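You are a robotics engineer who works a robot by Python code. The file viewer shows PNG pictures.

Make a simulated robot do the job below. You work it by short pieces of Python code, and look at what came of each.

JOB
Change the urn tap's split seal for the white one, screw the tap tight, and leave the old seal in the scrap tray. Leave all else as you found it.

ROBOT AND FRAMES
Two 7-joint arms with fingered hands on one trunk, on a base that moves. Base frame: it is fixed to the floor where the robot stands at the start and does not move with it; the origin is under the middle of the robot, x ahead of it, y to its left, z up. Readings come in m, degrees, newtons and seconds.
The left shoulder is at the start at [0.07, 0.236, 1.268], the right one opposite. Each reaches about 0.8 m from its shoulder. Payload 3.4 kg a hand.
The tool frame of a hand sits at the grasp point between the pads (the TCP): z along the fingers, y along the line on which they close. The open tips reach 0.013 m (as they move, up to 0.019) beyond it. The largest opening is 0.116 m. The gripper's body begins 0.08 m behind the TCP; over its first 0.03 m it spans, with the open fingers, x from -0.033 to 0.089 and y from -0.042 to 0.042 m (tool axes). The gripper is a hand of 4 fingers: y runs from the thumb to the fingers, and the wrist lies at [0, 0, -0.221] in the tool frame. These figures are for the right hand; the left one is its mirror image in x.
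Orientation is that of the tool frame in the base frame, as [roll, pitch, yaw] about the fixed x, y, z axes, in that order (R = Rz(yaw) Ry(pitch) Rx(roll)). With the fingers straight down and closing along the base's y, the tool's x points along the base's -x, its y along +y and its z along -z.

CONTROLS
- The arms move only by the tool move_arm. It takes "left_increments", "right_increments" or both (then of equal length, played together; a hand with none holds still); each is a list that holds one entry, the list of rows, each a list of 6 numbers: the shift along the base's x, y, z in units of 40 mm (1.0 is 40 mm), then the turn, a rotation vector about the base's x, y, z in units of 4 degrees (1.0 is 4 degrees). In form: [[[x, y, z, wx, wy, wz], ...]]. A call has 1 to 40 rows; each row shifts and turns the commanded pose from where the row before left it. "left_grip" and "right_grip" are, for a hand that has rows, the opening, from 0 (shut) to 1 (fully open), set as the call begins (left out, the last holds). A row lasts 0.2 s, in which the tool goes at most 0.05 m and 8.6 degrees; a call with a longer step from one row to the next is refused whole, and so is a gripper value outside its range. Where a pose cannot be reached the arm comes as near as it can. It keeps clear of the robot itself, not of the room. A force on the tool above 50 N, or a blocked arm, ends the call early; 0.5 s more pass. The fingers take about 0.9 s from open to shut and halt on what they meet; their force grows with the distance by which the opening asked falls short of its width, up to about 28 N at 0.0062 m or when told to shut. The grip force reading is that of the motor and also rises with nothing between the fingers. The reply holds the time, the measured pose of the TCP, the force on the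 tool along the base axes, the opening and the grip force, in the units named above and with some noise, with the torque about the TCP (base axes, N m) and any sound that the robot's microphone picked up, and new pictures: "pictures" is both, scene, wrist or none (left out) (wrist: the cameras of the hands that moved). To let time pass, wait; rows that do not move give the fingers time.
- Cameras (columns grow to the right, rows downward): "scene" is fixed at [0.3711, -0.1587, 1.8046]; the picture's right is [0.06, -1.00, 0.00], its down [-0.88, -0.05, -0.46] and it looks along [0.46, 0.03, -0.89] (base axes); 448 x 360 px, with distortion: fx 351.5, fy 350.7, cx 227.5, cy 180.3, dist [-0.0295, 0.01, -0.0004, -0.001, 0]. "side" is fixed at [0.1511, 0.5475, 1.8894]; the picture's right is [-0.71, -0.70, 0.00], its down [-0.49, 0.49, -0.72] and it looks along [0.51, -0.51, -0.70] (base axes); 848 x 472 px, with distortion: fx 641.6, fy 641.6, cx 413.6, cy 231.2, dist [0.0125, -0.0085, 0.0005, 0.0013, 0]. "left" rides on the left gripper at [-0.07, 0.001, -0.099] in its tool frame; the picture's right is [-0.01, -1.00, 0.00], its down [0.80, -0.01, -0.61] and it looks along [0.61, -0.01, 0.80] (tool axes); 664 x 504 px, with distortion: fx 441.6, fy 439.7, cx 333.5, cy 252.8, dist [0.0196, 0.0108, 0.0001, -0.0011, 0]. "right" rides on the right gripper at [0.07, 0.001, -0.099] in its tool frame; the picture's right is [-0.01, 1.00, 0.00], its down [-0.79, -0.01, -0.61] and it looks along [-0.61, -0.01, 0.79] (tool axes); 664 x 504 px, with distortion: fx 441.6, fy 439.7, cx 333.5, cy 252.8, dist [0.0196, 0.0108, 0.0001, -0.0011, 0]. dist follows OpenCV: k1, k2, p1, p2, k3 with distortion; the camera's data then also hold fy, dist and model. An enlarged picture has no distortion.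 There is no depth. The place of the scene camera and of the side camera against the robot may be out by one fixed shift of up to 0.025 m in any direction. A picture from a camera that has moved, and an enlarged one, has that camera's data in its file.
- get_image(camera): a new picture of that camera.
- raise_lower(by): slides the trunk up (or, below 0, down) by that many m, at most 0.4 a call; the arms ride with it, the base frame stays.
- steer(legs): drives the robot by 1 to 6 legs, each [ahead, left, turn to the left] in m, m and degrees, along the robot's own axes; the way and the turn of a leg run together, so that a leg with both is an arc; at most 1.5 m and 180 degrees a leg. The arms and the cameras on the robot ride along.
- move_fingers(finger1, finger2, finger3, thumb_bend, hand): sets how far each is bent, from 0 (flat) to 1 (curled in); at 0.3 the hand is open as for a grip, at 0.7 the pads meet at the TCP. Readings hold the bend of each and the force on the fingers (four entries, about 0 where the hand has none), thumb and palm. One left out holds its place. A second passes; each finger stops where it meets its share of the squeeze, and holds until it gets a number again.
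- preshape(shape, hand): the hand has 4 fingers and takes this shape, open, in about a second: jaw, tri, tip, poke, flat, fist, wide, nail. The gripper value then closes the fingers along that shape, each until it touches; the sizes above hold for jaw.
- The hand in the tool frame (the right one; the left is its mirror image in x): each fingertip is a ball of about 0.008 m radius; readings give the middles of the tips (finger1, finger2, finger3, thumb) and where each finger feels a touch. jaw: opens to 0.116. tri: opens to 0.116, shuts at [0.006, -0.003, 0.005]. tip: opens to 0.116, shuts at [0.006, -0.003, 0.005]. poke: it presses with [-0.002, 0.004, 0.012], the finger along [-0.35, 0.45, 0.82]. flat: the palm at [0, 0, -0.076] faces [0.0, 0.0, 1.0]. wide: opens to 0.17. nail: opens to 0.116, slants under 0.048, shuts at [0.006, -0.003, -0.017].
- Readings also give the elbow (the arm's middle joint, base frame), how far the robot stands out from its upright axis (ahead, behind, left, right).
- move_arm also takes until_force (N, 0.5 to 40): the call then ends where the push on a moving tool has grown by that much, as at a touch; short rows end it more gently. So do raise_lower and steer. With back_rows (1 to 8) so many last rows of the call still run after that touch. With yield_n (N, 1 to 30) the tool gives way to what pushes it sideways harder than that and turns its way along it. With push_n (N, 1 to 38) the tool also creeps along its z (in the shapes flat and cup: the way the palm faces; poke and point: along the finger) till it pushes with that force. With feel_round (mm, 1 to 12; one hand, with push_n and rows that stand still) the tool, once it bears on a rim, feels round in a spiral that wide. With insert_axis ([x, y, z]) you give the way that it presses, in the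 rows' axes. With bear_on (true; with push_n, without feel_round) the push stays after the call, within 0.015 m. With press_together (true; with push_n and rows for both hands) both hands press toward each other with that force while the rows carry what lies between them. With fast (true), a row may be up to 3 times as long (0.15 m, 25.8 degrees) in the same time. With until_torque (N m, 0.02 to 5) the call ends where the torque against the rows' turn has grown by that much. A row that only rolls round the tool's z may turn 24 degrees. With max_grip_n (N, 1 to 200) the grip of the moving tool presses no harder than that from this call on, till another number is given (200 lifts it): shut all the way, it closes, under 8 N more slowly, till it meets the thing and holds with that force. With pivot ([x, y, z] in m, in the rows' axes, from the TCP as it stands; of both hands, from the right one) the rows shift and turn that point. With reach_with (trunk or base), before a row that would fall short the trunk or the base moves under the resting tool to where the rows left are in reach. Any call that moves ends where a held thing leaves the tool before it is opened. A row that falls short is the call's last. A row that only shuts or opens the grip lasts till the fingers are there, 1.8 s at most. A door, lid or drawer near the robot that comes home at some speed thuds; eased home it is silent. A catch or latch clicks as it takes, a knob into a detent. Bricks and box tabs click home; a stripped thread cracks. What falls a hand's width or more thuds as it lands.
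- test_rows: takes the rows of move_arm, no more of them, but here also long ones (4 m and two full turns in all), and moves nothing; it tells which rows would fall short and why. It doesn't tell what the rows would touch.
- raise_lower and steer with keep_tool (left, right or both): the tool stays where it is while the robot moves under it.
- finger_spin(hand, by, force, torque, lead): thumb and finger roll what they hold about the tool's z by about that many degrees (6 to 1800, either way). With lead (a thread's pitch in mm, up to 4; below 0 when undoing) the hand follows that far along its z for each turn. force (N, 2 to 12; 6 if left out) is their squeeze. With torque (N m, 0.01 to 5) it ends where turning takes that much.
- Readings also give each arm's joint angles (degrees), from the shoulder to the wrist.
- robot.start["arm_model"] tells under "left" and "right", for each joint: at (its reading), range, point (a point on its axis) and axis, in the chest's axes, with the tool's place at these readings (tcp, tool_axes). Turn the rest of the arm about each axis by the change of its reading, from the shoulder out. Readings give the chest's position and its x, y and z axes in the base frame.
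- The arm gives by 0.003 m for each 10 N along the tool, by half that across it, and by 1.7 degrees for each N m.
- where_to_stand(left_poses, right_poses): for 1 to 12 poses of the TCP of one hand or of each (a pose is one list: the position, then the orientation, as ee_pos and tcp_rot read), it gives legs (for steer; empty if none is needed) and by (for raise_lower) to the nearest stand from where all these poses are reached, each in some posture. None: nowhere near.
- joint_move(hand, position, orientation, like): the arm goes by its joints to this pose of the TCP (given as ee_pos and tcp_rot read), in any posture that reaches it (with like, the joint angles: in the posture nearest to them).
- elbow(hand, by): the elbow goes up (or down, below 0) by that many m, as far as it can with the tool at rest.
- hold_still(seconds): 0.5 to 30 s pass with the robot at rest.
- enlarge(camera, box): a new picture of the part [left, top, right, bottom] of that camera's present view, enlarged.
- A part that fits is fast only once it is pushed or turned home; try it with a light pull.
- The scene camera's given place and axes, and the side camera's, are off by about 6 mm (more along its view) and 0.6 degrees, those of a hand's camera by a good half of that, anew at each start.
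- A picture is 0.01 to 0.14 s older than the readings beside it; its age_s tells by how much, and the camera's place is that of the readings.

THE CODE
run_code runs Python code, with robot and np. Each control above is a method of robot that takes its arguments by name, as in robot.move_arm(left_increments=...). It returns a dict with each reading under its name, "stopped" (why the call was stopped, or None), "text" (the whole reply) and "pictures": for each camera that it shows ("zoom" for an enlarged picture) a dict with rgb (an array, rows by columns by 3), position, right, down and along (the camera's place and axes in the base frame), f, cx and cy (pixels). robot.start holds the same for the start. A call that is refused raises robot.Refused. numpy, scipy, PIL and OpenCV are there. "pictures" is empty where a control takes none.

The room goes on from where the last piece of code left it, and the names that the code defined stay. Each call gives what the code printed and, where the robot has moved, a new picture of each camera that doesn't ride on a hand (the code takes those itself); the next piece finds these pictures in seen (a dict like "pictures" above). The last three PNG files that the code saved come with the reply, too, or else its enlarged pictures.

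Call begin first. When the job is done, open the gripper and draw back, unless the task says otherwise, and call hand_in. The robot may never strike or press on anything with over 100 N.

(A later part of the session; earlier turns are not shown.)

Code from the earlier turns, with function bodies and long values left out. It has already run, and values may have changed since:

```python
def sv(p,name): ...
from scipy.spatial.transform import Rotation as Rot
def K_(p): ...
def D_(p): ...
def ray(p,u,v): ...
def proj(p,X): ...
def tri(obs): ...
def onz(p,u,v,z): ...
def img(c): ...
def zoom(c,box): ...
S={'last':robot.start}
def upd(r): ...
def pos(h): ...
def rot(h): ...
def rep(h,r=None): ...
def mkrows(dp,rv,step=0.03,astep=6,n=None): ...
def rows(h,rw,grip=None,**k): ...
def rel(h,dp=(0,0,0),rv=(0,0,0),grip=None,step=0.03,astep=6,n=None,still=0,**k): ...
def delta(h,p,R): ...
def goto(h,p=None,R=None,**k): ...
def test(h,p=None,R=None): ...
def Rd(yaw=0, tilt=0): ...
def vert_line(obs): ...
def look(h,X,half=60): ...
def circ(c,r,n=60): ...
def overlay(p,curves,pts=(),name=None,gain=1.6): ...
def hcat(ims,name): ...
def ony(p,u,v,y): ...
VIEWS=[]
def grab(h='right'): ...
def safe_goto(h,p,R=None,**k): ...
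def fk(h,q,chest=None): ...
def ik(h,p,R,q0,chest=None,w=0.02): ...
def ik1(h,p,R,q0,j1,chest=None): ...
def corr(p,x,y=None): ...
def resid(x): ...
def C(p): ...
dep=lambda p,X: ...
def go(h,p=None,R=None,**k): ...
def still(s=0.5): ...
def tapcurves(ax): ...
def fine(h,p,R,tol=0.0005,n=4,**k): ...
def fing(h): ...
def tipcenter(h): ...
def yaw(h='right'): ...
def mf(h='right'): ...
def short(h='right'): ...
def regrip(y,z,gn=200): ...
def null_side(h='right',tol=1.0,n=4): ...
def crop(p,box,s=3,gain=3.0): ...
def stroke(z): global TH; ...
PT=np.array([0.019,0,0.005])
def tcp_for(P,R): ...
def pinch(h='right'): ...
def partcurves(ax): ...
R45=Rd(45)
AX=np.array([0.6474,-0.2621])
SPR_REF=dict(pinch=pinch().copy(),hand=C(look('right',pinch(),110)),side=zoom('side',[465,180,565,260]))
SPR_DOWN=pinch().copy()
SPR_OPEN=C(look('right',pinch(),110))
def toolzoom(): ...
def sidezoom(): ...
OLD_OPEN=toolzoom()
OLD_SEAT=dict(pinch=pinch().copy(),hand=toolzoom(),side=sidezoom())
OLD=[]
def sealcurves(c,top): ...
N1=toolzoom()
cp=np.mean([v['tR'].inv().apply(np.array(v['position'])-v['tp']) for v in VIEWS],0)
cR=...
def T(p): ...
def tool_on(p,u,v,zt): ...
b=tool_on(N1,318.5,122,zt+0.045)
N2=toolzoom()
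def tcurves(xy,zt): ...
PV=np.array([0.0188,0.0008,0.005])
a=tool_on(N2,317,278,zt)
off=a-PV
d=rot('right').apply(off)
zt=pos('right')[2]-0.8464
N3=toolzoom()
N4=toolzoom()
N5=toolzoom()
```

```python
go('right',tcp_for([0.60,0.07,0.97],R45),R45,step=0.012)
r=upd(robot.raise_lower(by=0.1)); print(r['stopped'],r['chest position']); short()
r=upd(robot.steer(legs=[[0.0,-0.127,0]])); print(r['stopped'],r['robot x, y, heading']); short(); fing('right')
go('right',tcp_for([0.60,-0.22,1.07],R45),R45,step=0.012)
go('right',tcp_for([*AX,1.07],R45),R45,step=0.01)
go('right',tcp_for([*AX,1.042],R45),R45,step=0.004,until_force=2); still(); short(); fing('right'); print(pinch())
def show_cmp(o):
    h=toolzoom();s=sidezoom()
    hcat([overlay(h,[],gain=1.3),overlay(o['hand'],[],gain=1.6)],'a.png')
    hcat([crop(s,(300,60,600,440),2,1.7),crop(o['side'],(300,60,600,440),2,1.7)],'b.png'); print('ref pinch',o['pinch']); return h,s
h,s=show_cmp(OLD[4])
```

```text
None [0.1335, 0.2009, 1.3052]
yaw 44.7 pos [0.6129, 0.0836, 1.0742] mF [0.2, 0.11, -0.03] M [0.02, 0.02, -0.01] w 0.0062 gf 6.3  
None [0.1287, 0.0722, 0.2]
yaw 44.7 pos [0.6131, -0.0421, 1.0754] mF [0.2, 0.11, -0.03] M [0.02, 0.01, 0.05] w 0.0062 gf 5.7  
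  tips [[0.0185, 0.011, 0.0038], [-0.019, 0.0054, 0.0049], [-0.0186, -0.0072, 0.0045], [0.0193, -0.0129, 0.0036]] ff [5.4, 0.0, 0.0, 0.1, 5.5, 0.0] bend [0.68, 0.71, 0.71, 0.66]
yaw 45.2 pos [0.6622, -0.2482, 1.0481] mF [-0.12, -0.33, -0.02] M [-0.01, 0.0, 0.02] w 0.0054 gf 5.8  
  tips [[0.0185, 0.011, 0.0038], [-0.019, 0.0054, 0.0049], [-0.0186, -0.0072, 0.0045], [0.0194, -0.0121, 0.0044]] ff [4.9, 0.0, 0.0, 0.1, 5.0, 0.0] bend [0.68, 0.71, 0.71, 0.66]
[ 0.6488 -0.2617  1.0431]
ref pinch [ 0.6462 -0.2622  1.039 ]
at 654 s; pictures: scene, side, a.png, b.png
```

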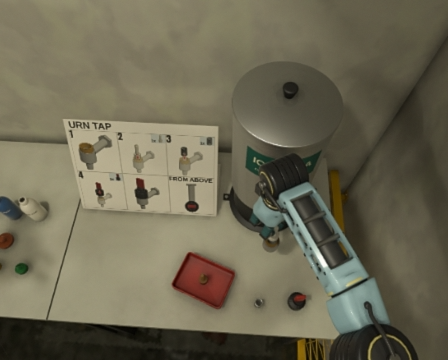

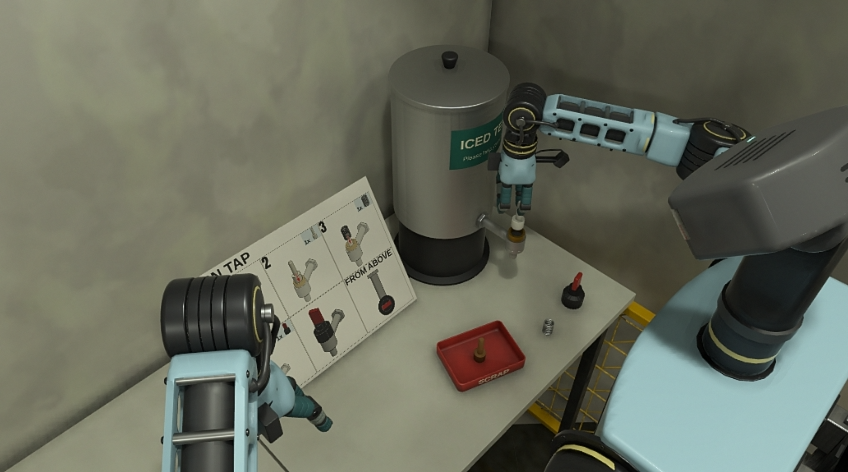

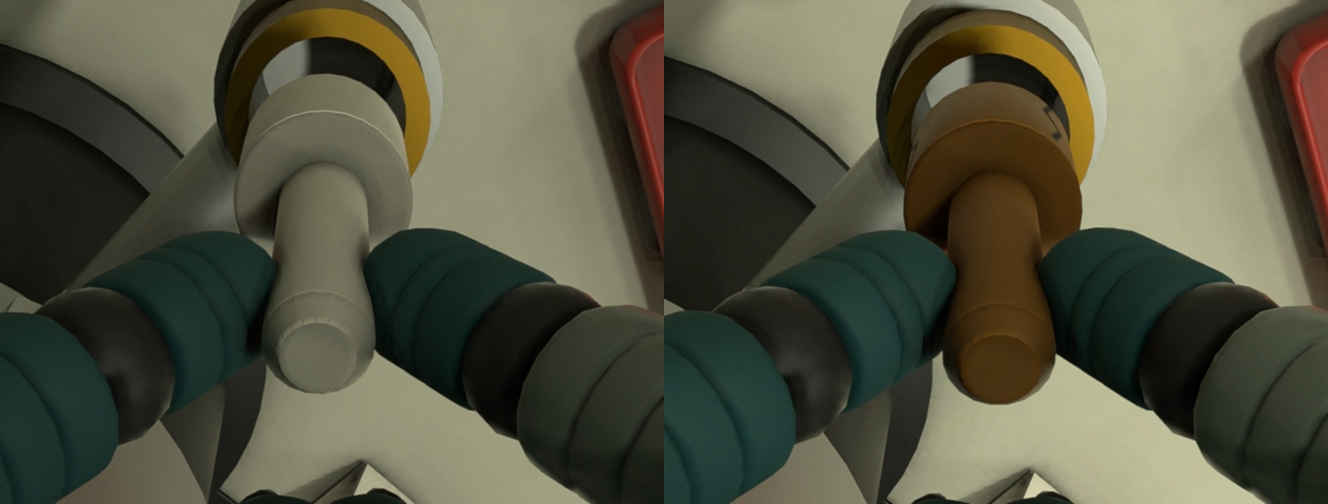

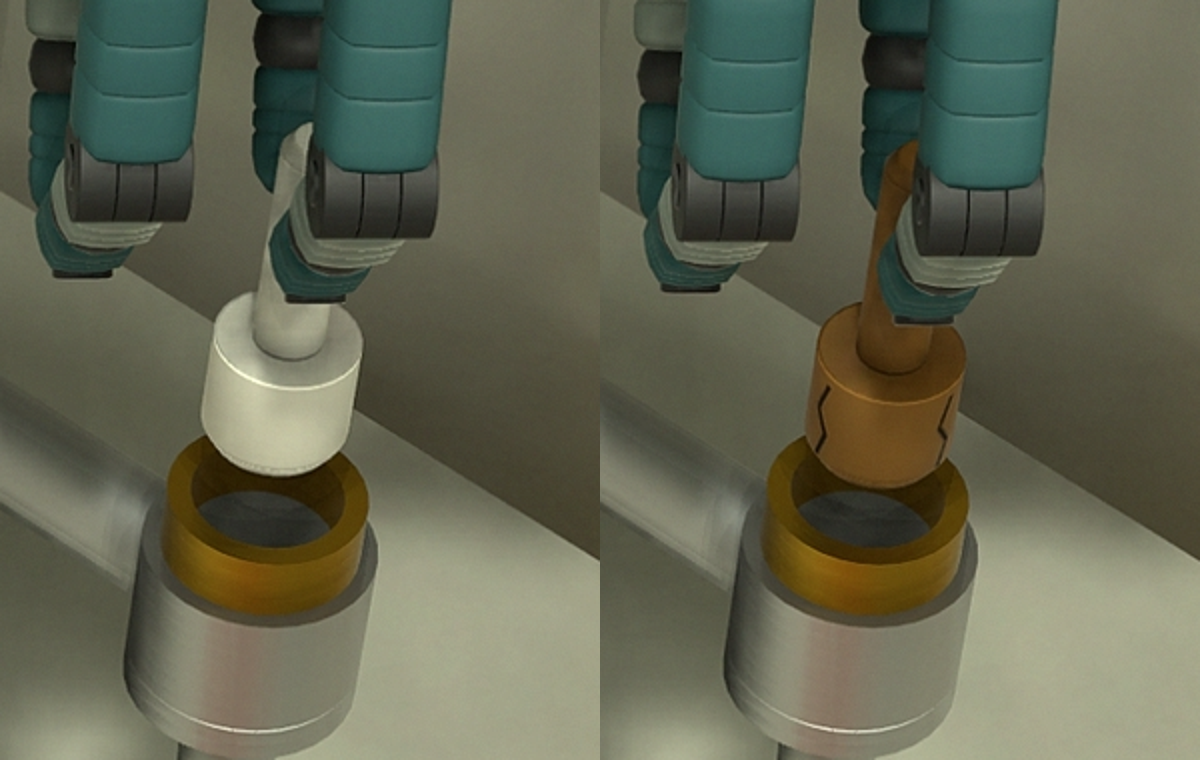

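```python
rel('right',dp=[-0.001,0.0001,0],n=1)
rel('right',dp=[0,0,-0.011],step=0.002,still=3,until_force=1.5); short(); print(pinch())
h,s=show_cmp(OLD[3])
```

```text
yaw 45.2 pos [0.6594, -0.2475, 1.036] mF [-0.4, 0.27, -0.11] M [-0.01, -0.02, -0.03] w 0.0054 gf 6.3  
[ 0.646 -0.261  1.031]
ref pinch [ 0.6474 -0.2627  1.0313]
at 657 s; pictures: scene, side, a.png, b.png
```

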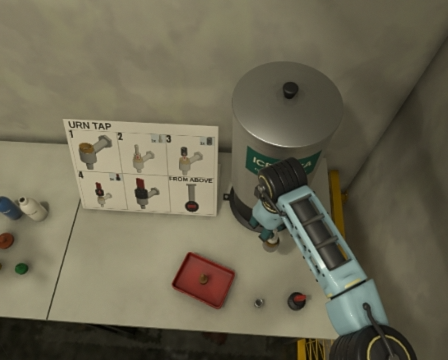

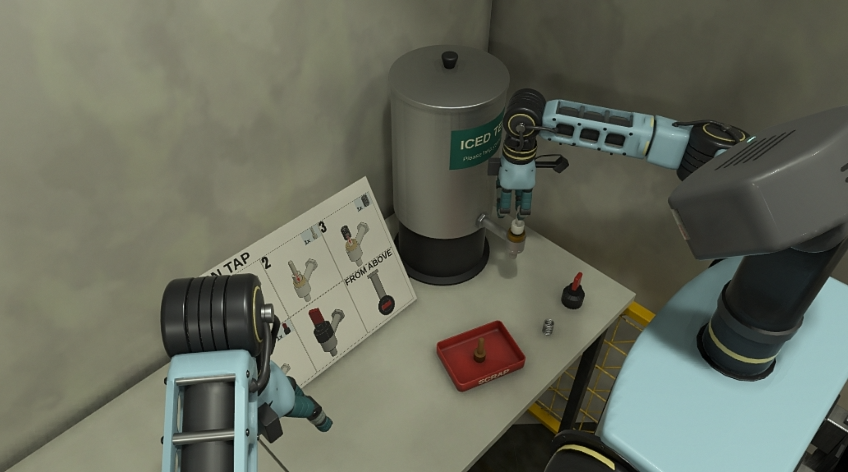

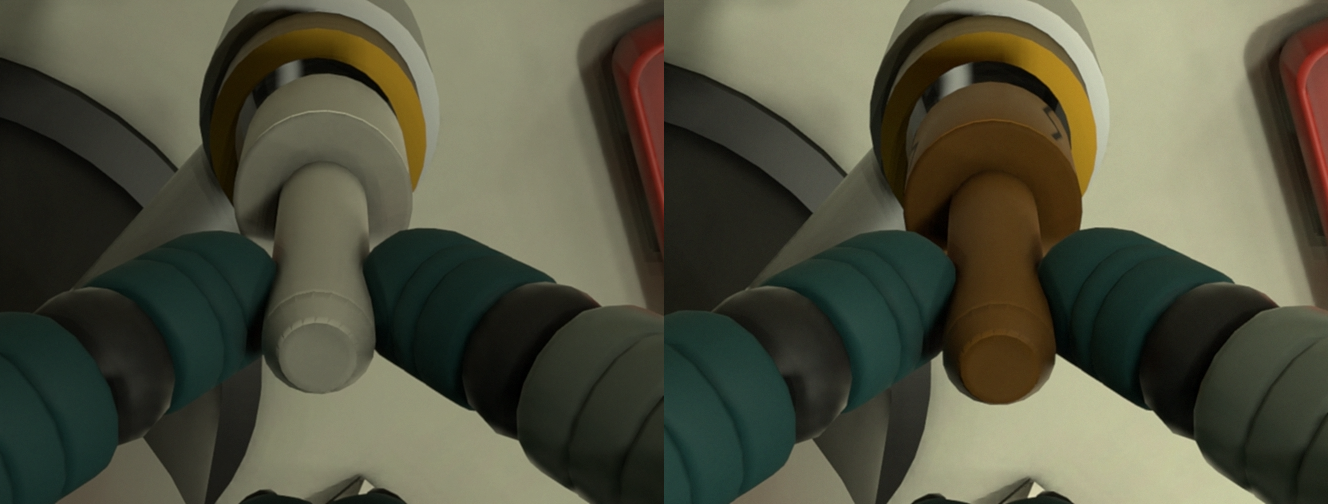

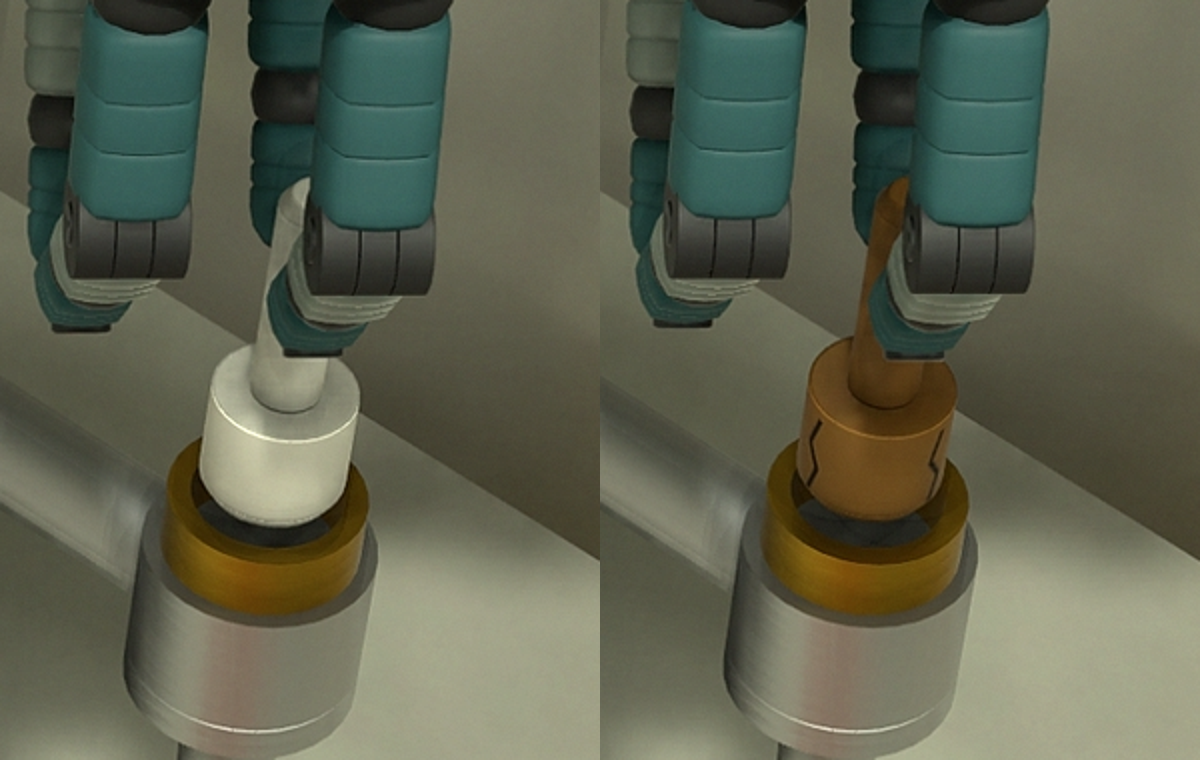

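```python
rel('right',dp=[0.0005,-0.0001,0],n=1)
r=rel('right',dp=[0,0,-0.015],step=0.001,until_force=1.5); still(); short(); fing('right'); print(pinch())
h,s=show_cmp(OLD[2])
```

```text
yaw 45.2 pos [0.659, -0.2475, 1.0215] mF [0.24, 0.05, -0.4] M [-0.03, 0.01, 0.0] w 0.0054 gf 5.7  
  tips [[0.0185, 0.011, 0.0038], [-0.019, 0.0054, 0.0049], [-0.0186, -0.0072, 0.0045], [0.0194, -0.0121, 0.0044]] ff [5.0, 0.0, 0.0, 0.0, 5.1, 0.0] bend [0.68, 0.71, 0.71, 0.66]
[ 0.6456 -0.261   1.0165]
ref pinch [ 0.6469 -0.263   1.0166]
at 661 s; pictures: scene, side, a.png, b.png
```

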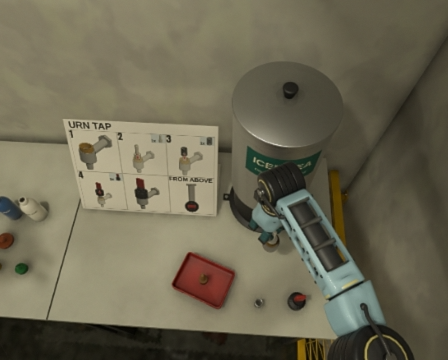

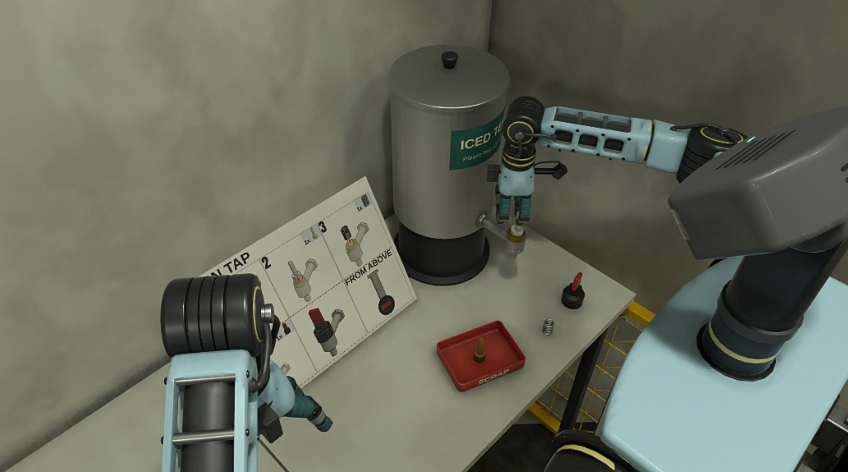

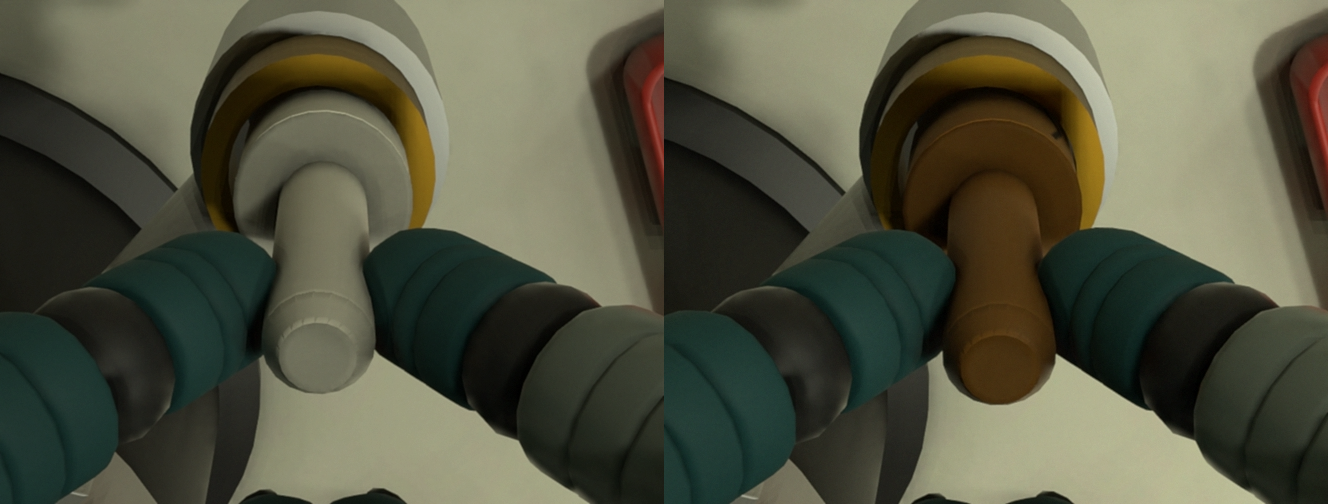

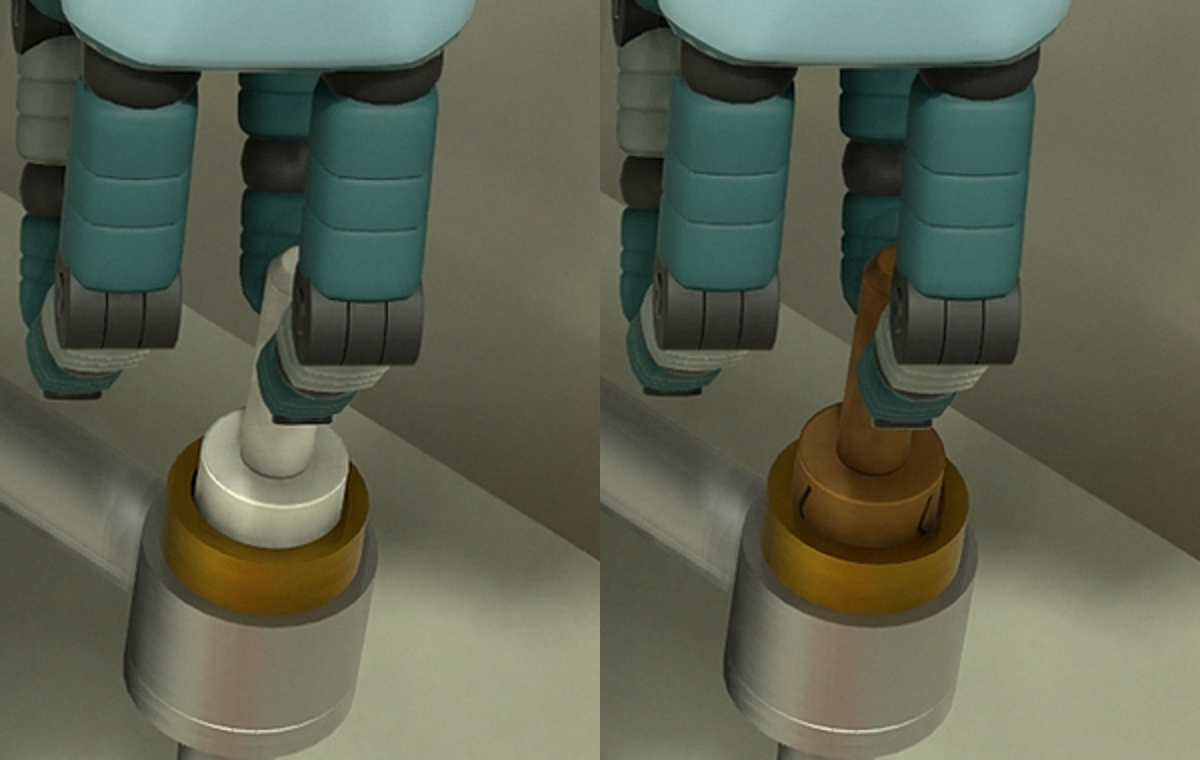

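```python
rel('right',dp=[0.0004,0.0002,0],n=1)
r=rel('right',dp=[0,0,-0.030],step=0.001,until_force=2.5); still(); short(); fing('right'); print(pinch())
h,s=show_cmp(OLD_SEAT)
```

```text
STOPPED stopped in row 29 (right hand): the force on the tool changed by as much as was asked; the commanded pose now lies on the row's line, as far along as the tool got
yaw 45.2 pos [0.661, -0.2466, 0.9973] mF [0.16, -0.58, 1.72] M [-0.07, 0.01, -0.03] w 0.0054 gf 6.2  
  tips [[0.0185, 0.011, 0.0038], [-0.019, 0.0054, 0.0049], [-0.0186, -0.0072, 0.0045], [0.0194, -0.0121, 0.0044]] ff [5.1, 0.1, 0.1, 0.1, 5.5, 0.0] bend [0.68, 0.71, 0.71, 0.66]
[ 0.6476 -0.2601  0.9923]
ref pinch [ 0.6478 -0.2629  0.99  ]
at 668 s; pictures: scene, side, a.png, b.png
```

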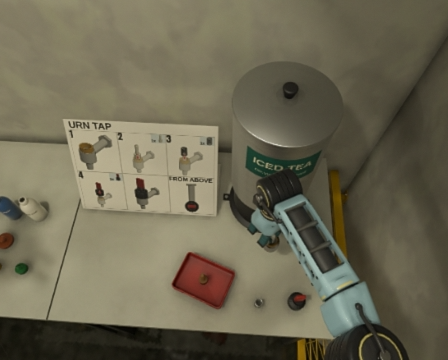

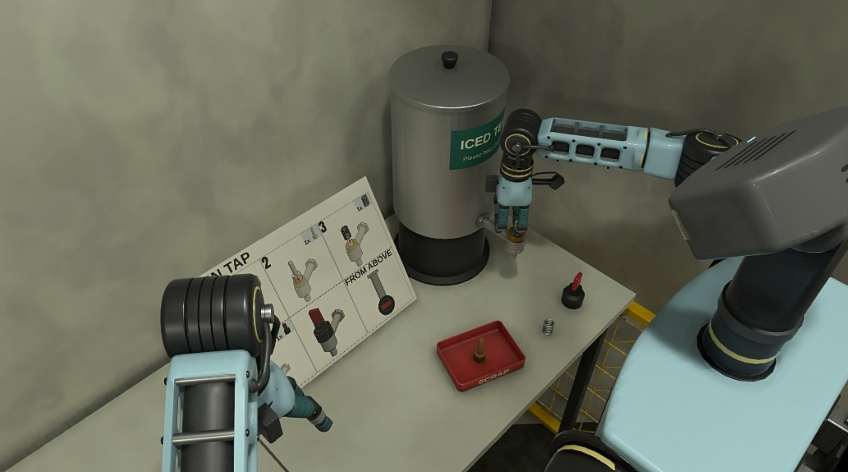

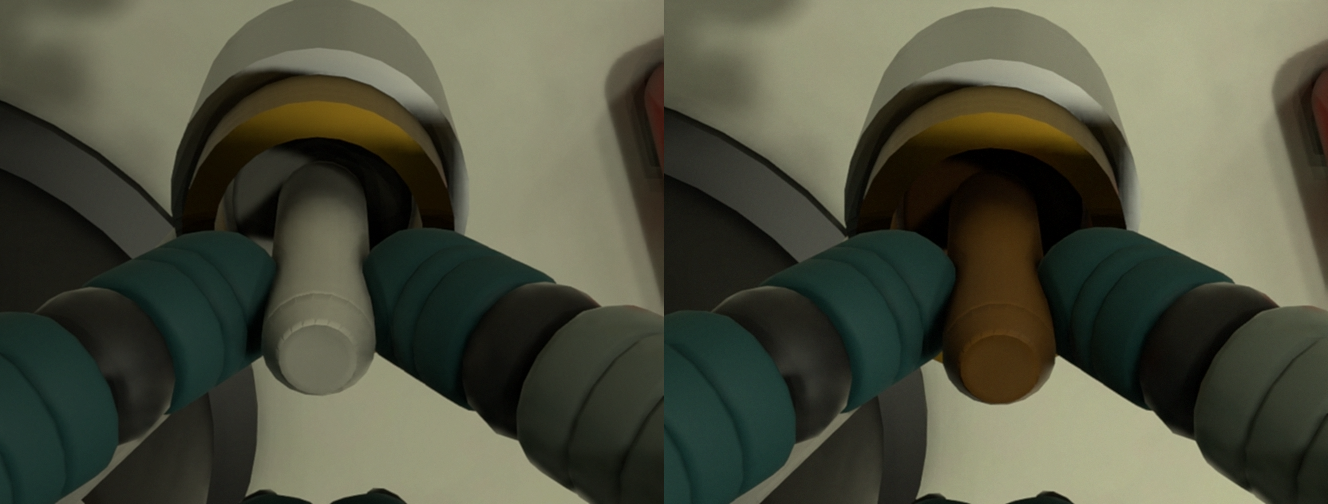

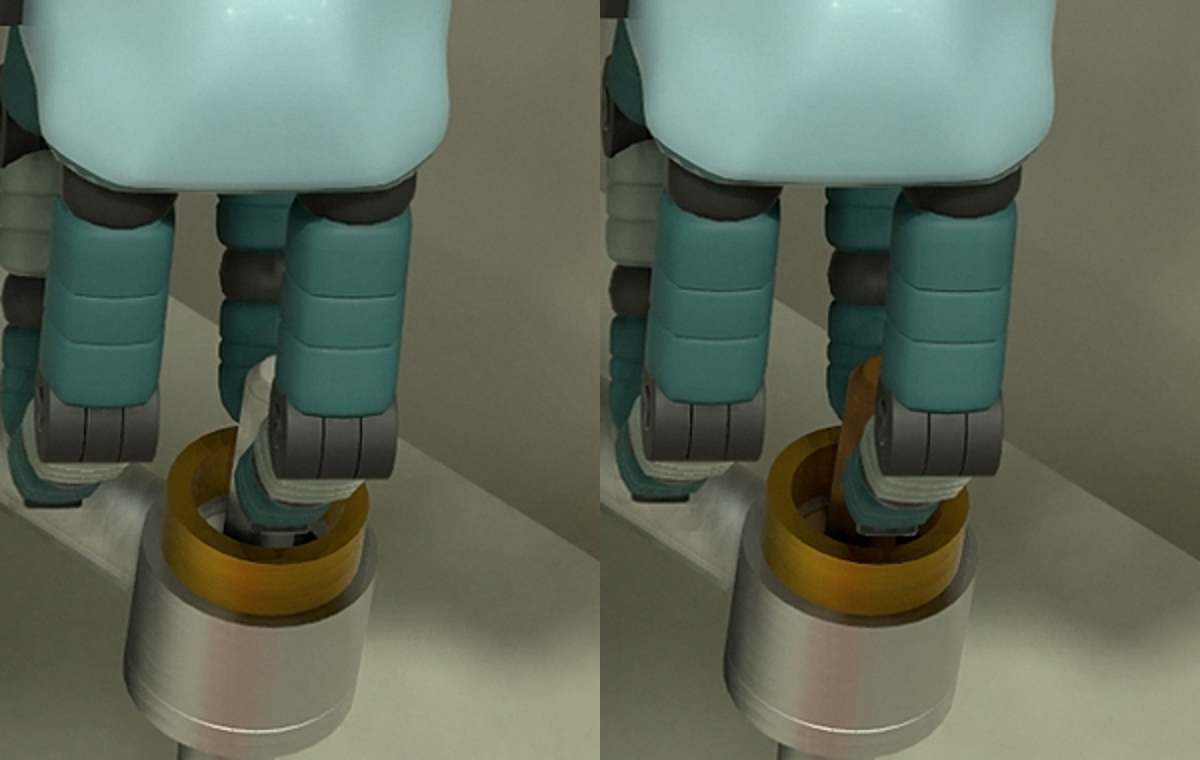

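```python
rel('right',dp=[0,0,-0.001],n=1,still=3); short()
rel('right',dp=[0,0,0.001],n=1,still=1)
rel('right',grip=0.32,n=1,still=3)
rel('right',dp=[0,0,0.055],step=0.004,still=3); short(); print(pinch())
h,s=show_cmp(SPR_REF)
```

```text
yaw 45.2 pos [0.6611, -0.247, 0.9971] mF [0.0, 0.01, 2.46] M [-0.03, 0.05, -0.02] w 0.0054 gf 5.9  
yaw 45.2 pos [0.6608, -0.2482, 1.0501] mF [0.23, 0.02, 0.02] M [-0.01, -0.02, 0.03] w 0.0359 gf 0.0  
[ 0.6474 -0.2617  1.0451]
ref pinch [ 0.6476 -0.2625  1.0435]
at 675 s; pictures: scene, side, a.png, b.png
```

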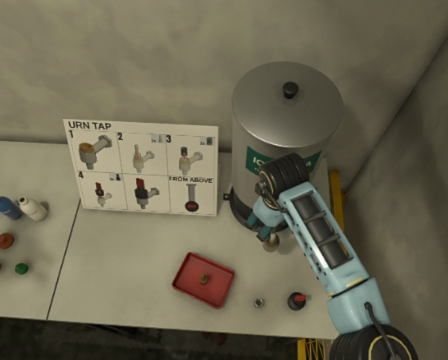

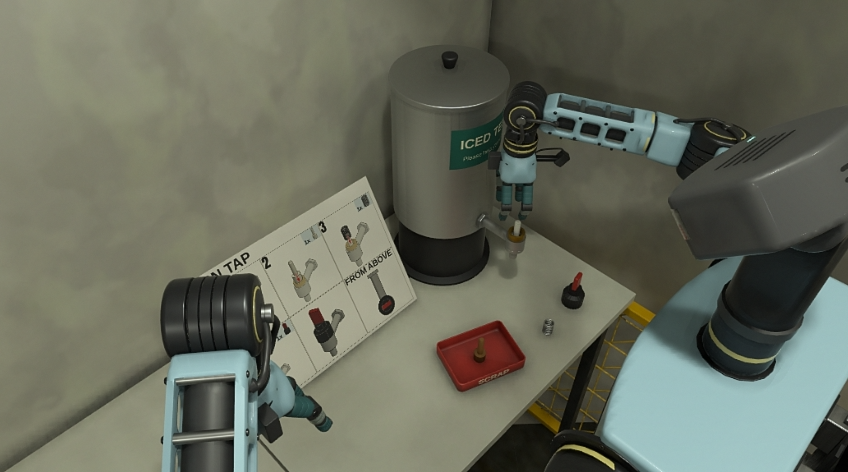

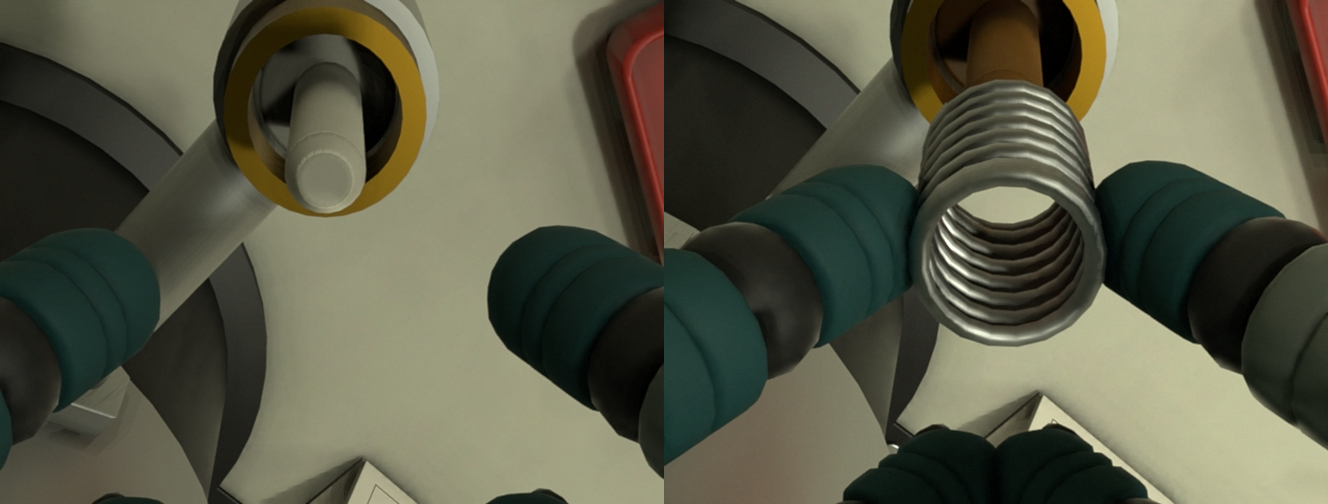

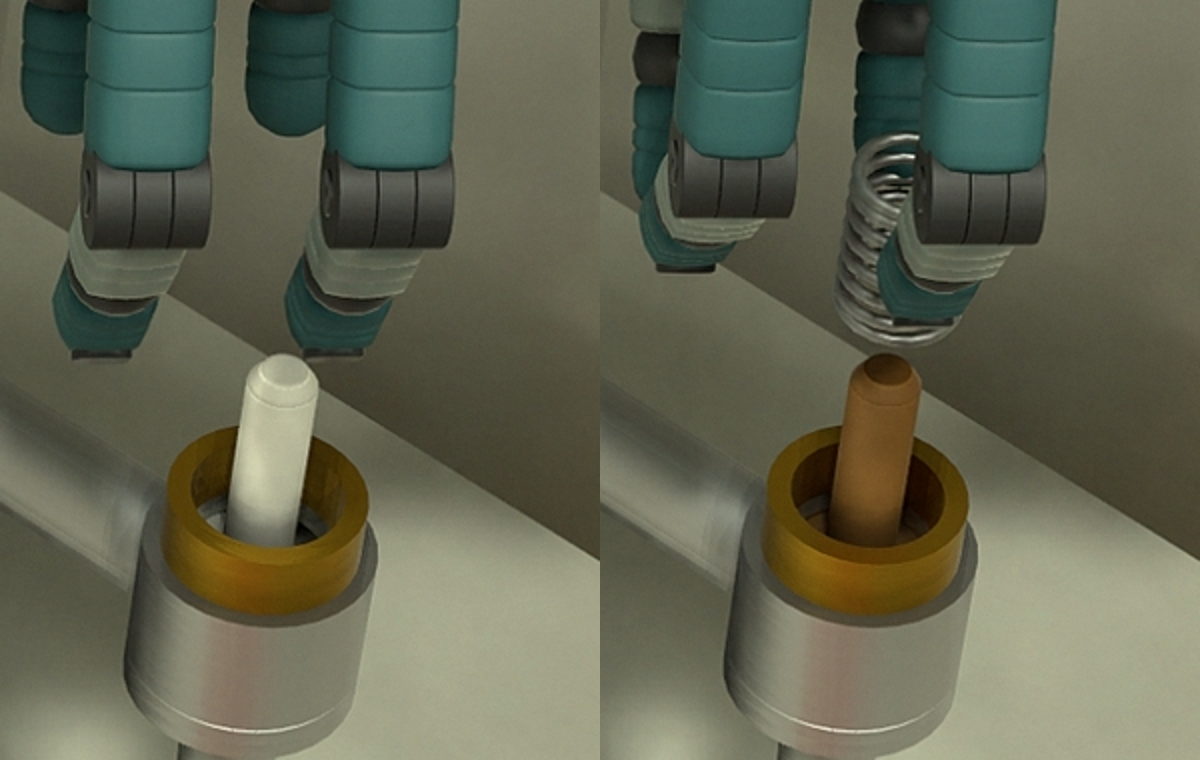

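```python
go('right',tcp_for([*SPR_DOWN[:2],1.05],R45),R45,grip=0.38,step=0.015)
go('right',tcp_for([*SPR_DOWN[:2],0.835],R45),R45,step=0.015); still()
go('right',tcp_for([*SPR_DOWN[:2],0.8025],R45),R45,step=0.003,until_force=2); still(); short(); print(pinch())
def sprcurves(xy,zt): return [circ([*xy,zt+dz],r,120) for dz,r in((0,.0105),(0.028,.0105))]
P1=toolzoom()
hcat([overlay(T(P1),sprcurves(PV[:2],-0.001),[PV],gain=1.3),overlay(T(SPR_OPEN),sprcurves(PV[:2],-0.001),[PV],gain=1.3)],'a.png')
```

```text
yaw 45.1 pos [0.5386, -0.2334, 0.8062] mF [-0.03, -0.02, -0.18] M [-0.01, -0.01, -0.02] w 0.0441 gf 0.1  
[ 0.5252 -0.2469  0.8013]
at 685 s; pictures: scene, side, a.png
```

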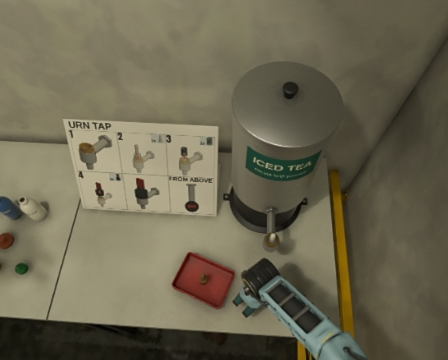

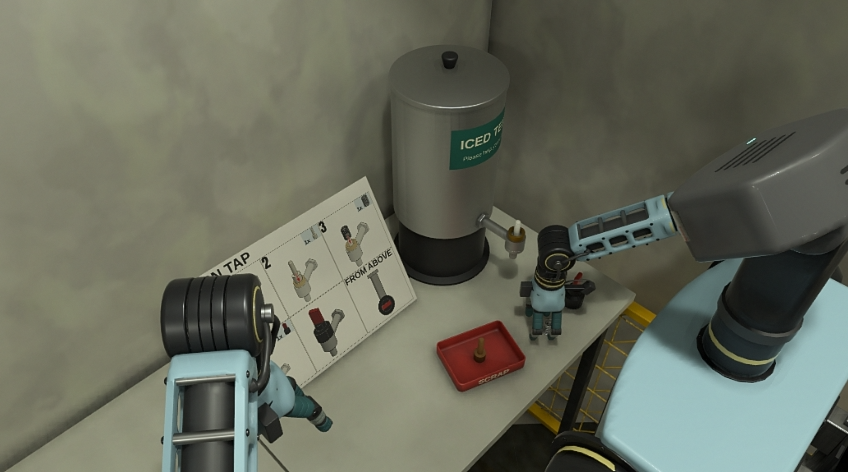

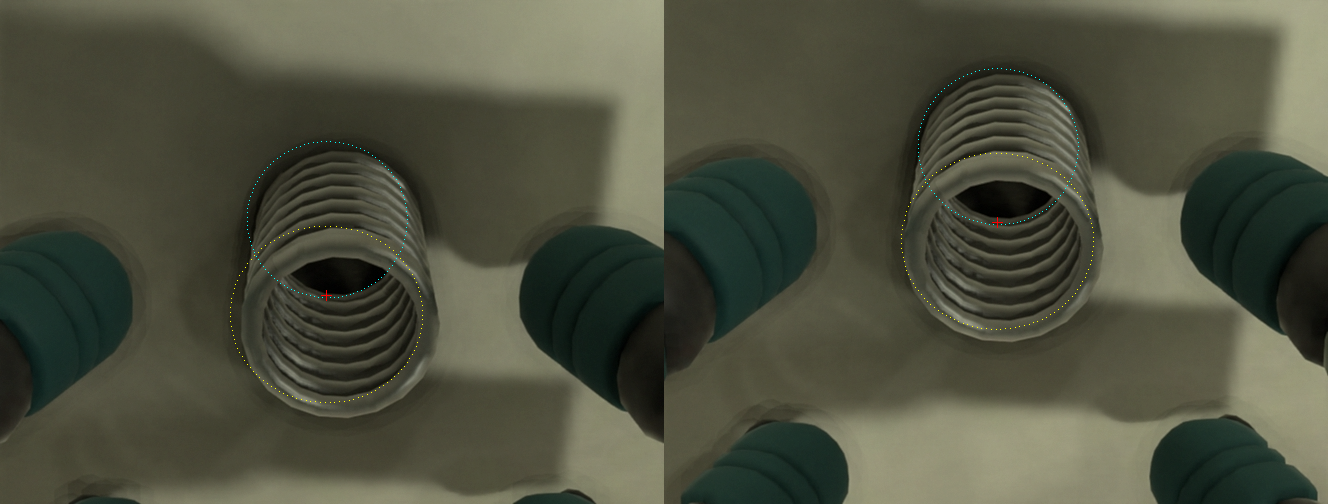

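```python
rel('right',dp=rot('right').apply([-0.0003,0.0011,0]),n=1,still=3)
P1=toolzoom()
r=rel('right',grip=0.0,n=1,still=6,max_grip_n=5); short(); fing('right'); print(S['last'].get('right_touch'),pinch())
P2=toolzoom()
r=rel('right',dp=[0,0,0.03],step=0.003,still=3); short(); fing('right')
P3=toolzoom()
hcat([overlay(T(n),sprcurves(PV[:2],-0.001),[PV],gain=1.3) for n in(P1,P2,P3)],'a.png')
```

```text
yaw 45.1 pos [0.5382, -0.232, 0.8068] mF [-0.02, 0.07, 0.07] M [0.01, 0.01, -0.01] w 0.0121 gf 4.8  
  tips [[0.0184, 0.0174, 0.0044], [-0.019, 0.0044, 0.0041], [-0.0191, -0.0083, 0.0038], [0.019, -0.016, 0.0043]] ff [3.7, 0.0, 0.0, 0.0, 3.9, 0.0] bend [0.64, 0.72, 0.7, 0.64]
[[0.0183, 0.0104, 0.0041], None, None, [0.0188, -0.0101, 0.0032]] [ 0.5248 -0.2455  0.8019]
yaw 45.1 pos [0.5381, -0.2311, 0.8366] mF [-0.02, -0.1, -0.31] M [0.0, -0.01, 0.0] w 0.0121 gf 4.8  
  tips [[0.0184, 0.0174, 0.0044], [-0.019, 0.0044, 0.0041], [-0.0191, -0.0083, 0.0038], [0.019, -0.016, 0.0043]] ff [3.8, 0.1, 0.1, 0.0, 3.7, 0.0] bend [0.64, 0.72, 0.7, 0.64]
at 691 s; pictures: scene, side, a.png
```

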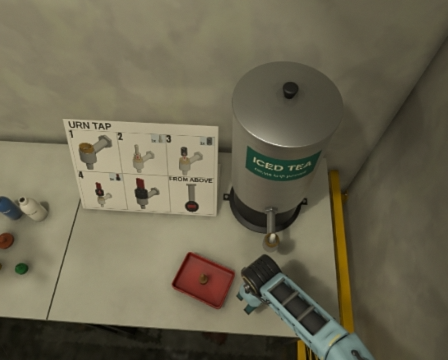

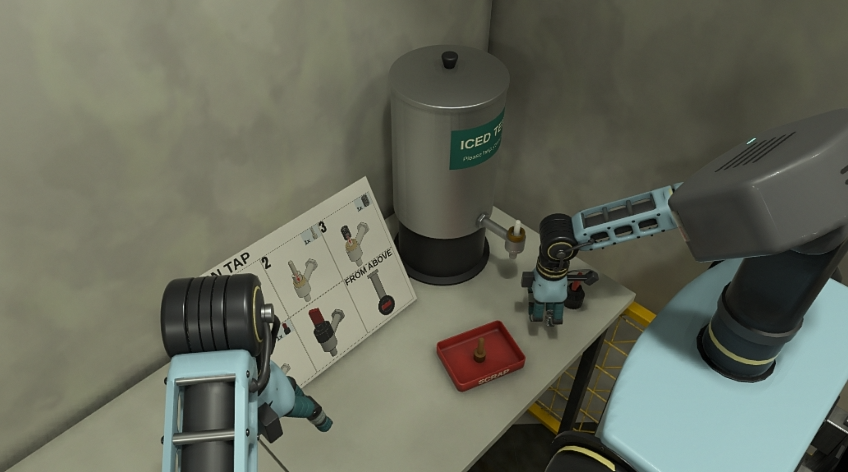

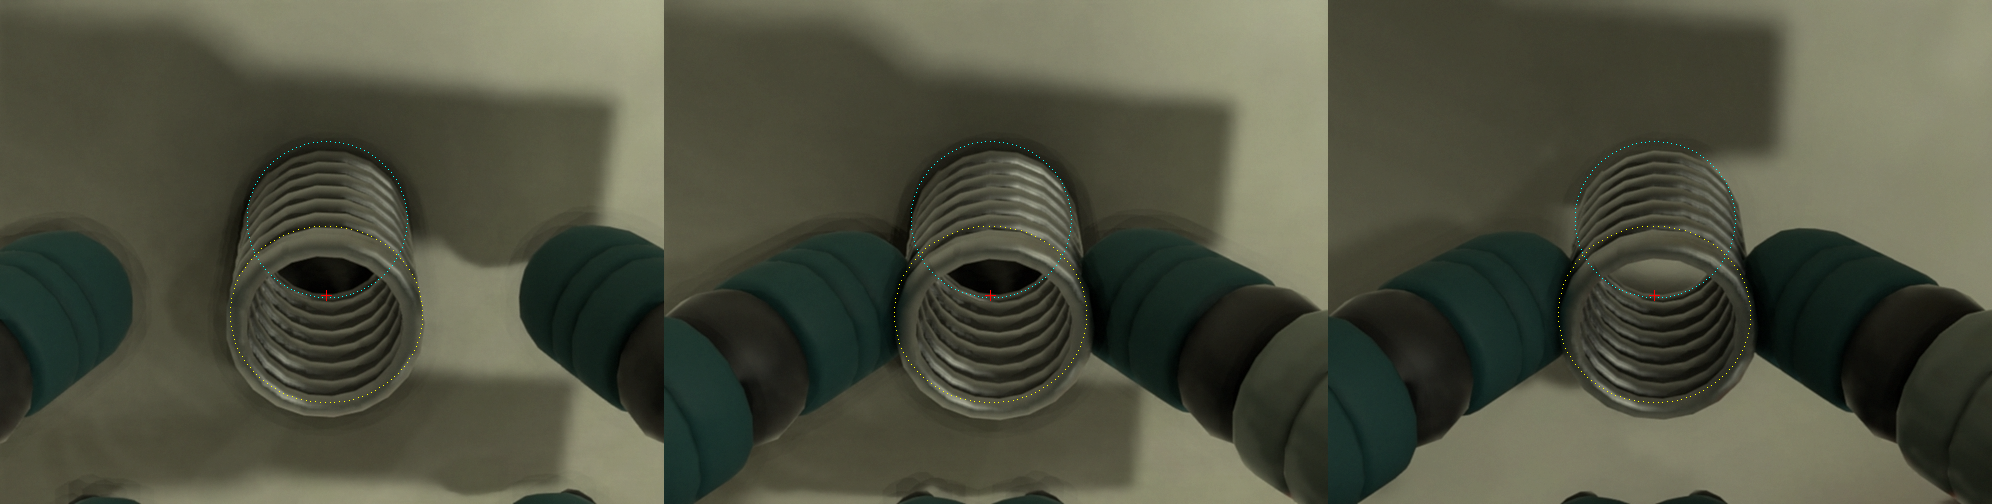

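```python
go('right',tcp_for([*SPR_DOWN[:2],1.06],R45),R45,step=0.012)
go('right',tcp_for([*AX,1.06],R45),R45,step=0.012)
go('right',tcp_for([*AX,1.0435],R45),R45,step=0.004,until_force=2); still(); short(); fing('right'); print(pinch())
h,s=show_cmp(SPR_REF)
```

```text
yaw 45.0 pos [0.6619, -0.2495, 1.0492] mF [0.0, 0.41, -0.13] M [0.0, 0.06, 0.03] w 0.012 gf 5.1  
  tips [[0.0191, 0.0163, 0.0035], [-0.019, 0.0044, 0.0041], [-0.0191, -0.0083, 0.0038], [0.019, -0.016, 0.0043]] ff [4.0, 0.1, 0.1, 0.1, 4.1, 0.0] bend [0.65, 0.72, 0.7, 0.64]
[ 0.6485 -0.2629  1.0442]
ref pinch [ 0.6476 -0.2625  1.0435]
at 700 s; pictures: scene, side, a.png, b.png
```

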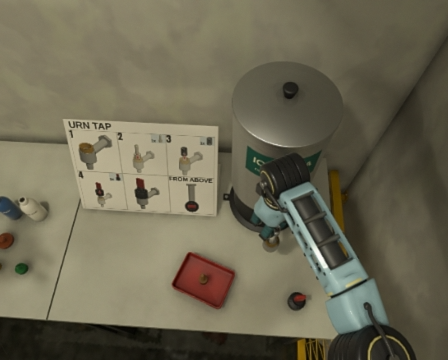

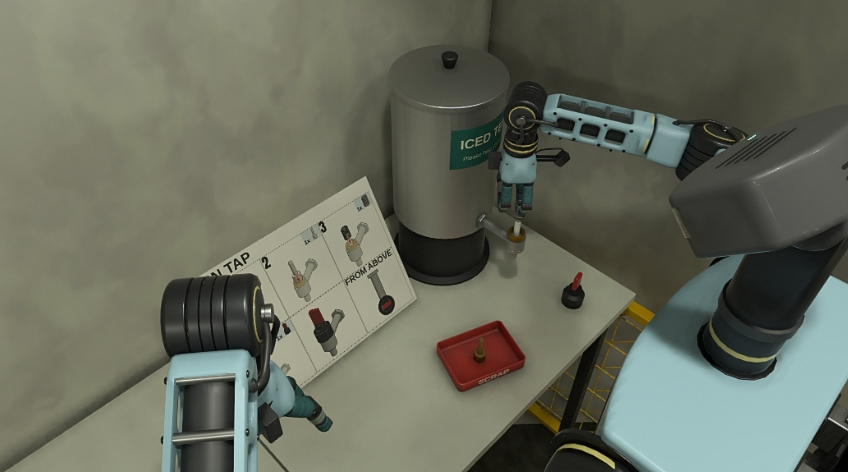

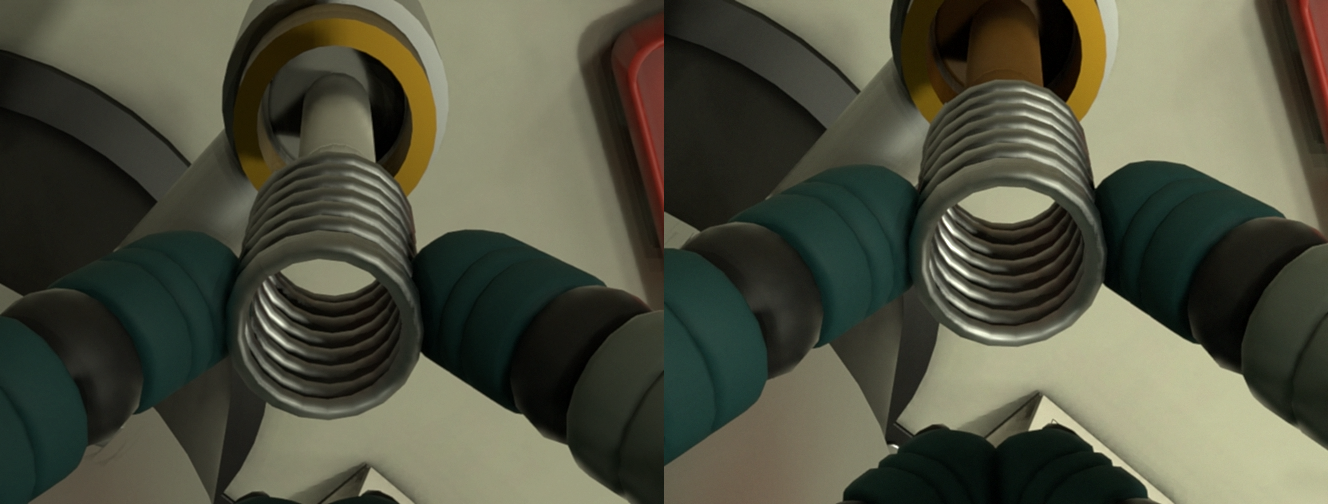

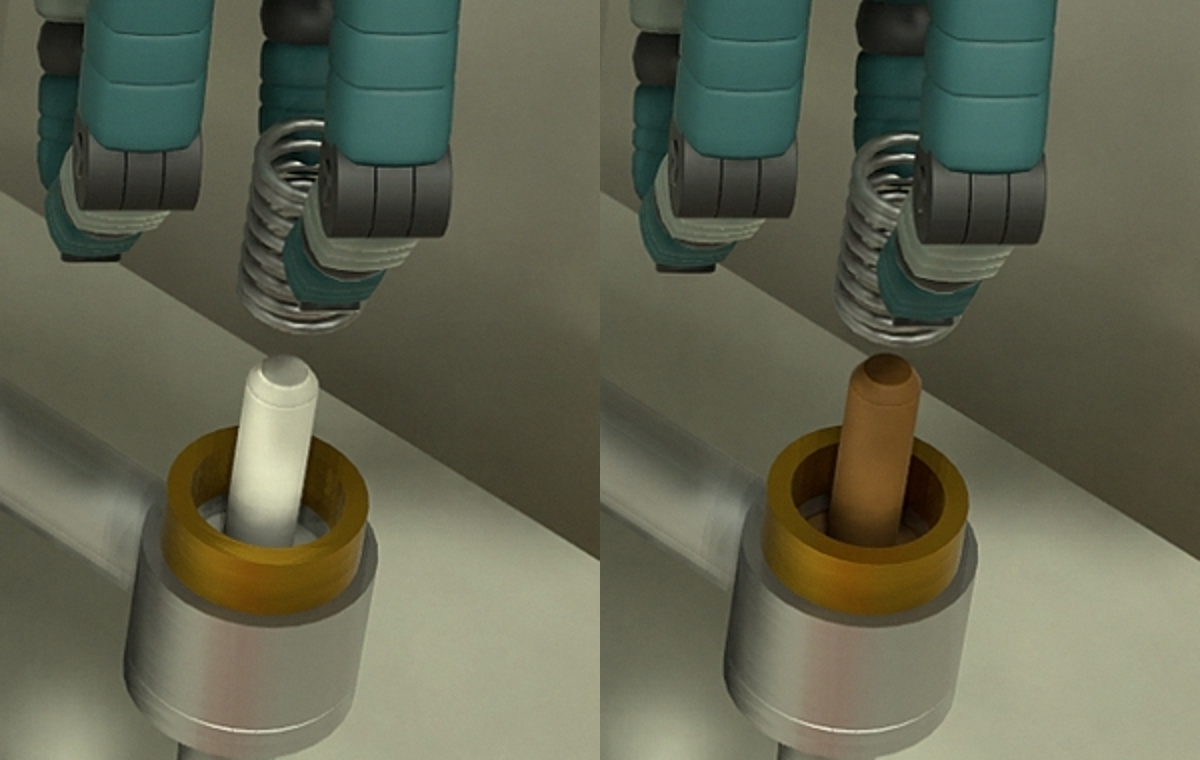

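```python
rel('right',dp=[-0.0003,0.0011,0],n=1)
r=rel('right',dp=[0,0,-0.036],step=0.0015,until_force=1.5); still(); short(); fing('right'); print(pinch())
h,s=show_cmp(SPR_REF)
```

```text
yaw 45.0 pos [0.6608, -0.248, 1.0126] mF [-0.24, 0.14, -0.06] M [-0.01, 0.03, 0.02] w 0.012 gf 5.0  
  tips [[0.0191, 0.0163, 0.0035], [-0.019, 0.0044, 0.0041], [-0.0191, -0.0083, 0.0038], [0.019, -0.016, 0.0043]] ff [3.8, 0.0, 0.1, 0.0, 3.8, 0.1] bend [0.64, 0.72, 0.7, 0.64]
[ 0.6474 -0.2614  1.0076]
ref pinch [ 0.6476 -0.2625  1.0435]
at 707 s; pictures: scene, side, a.png, b.png
```

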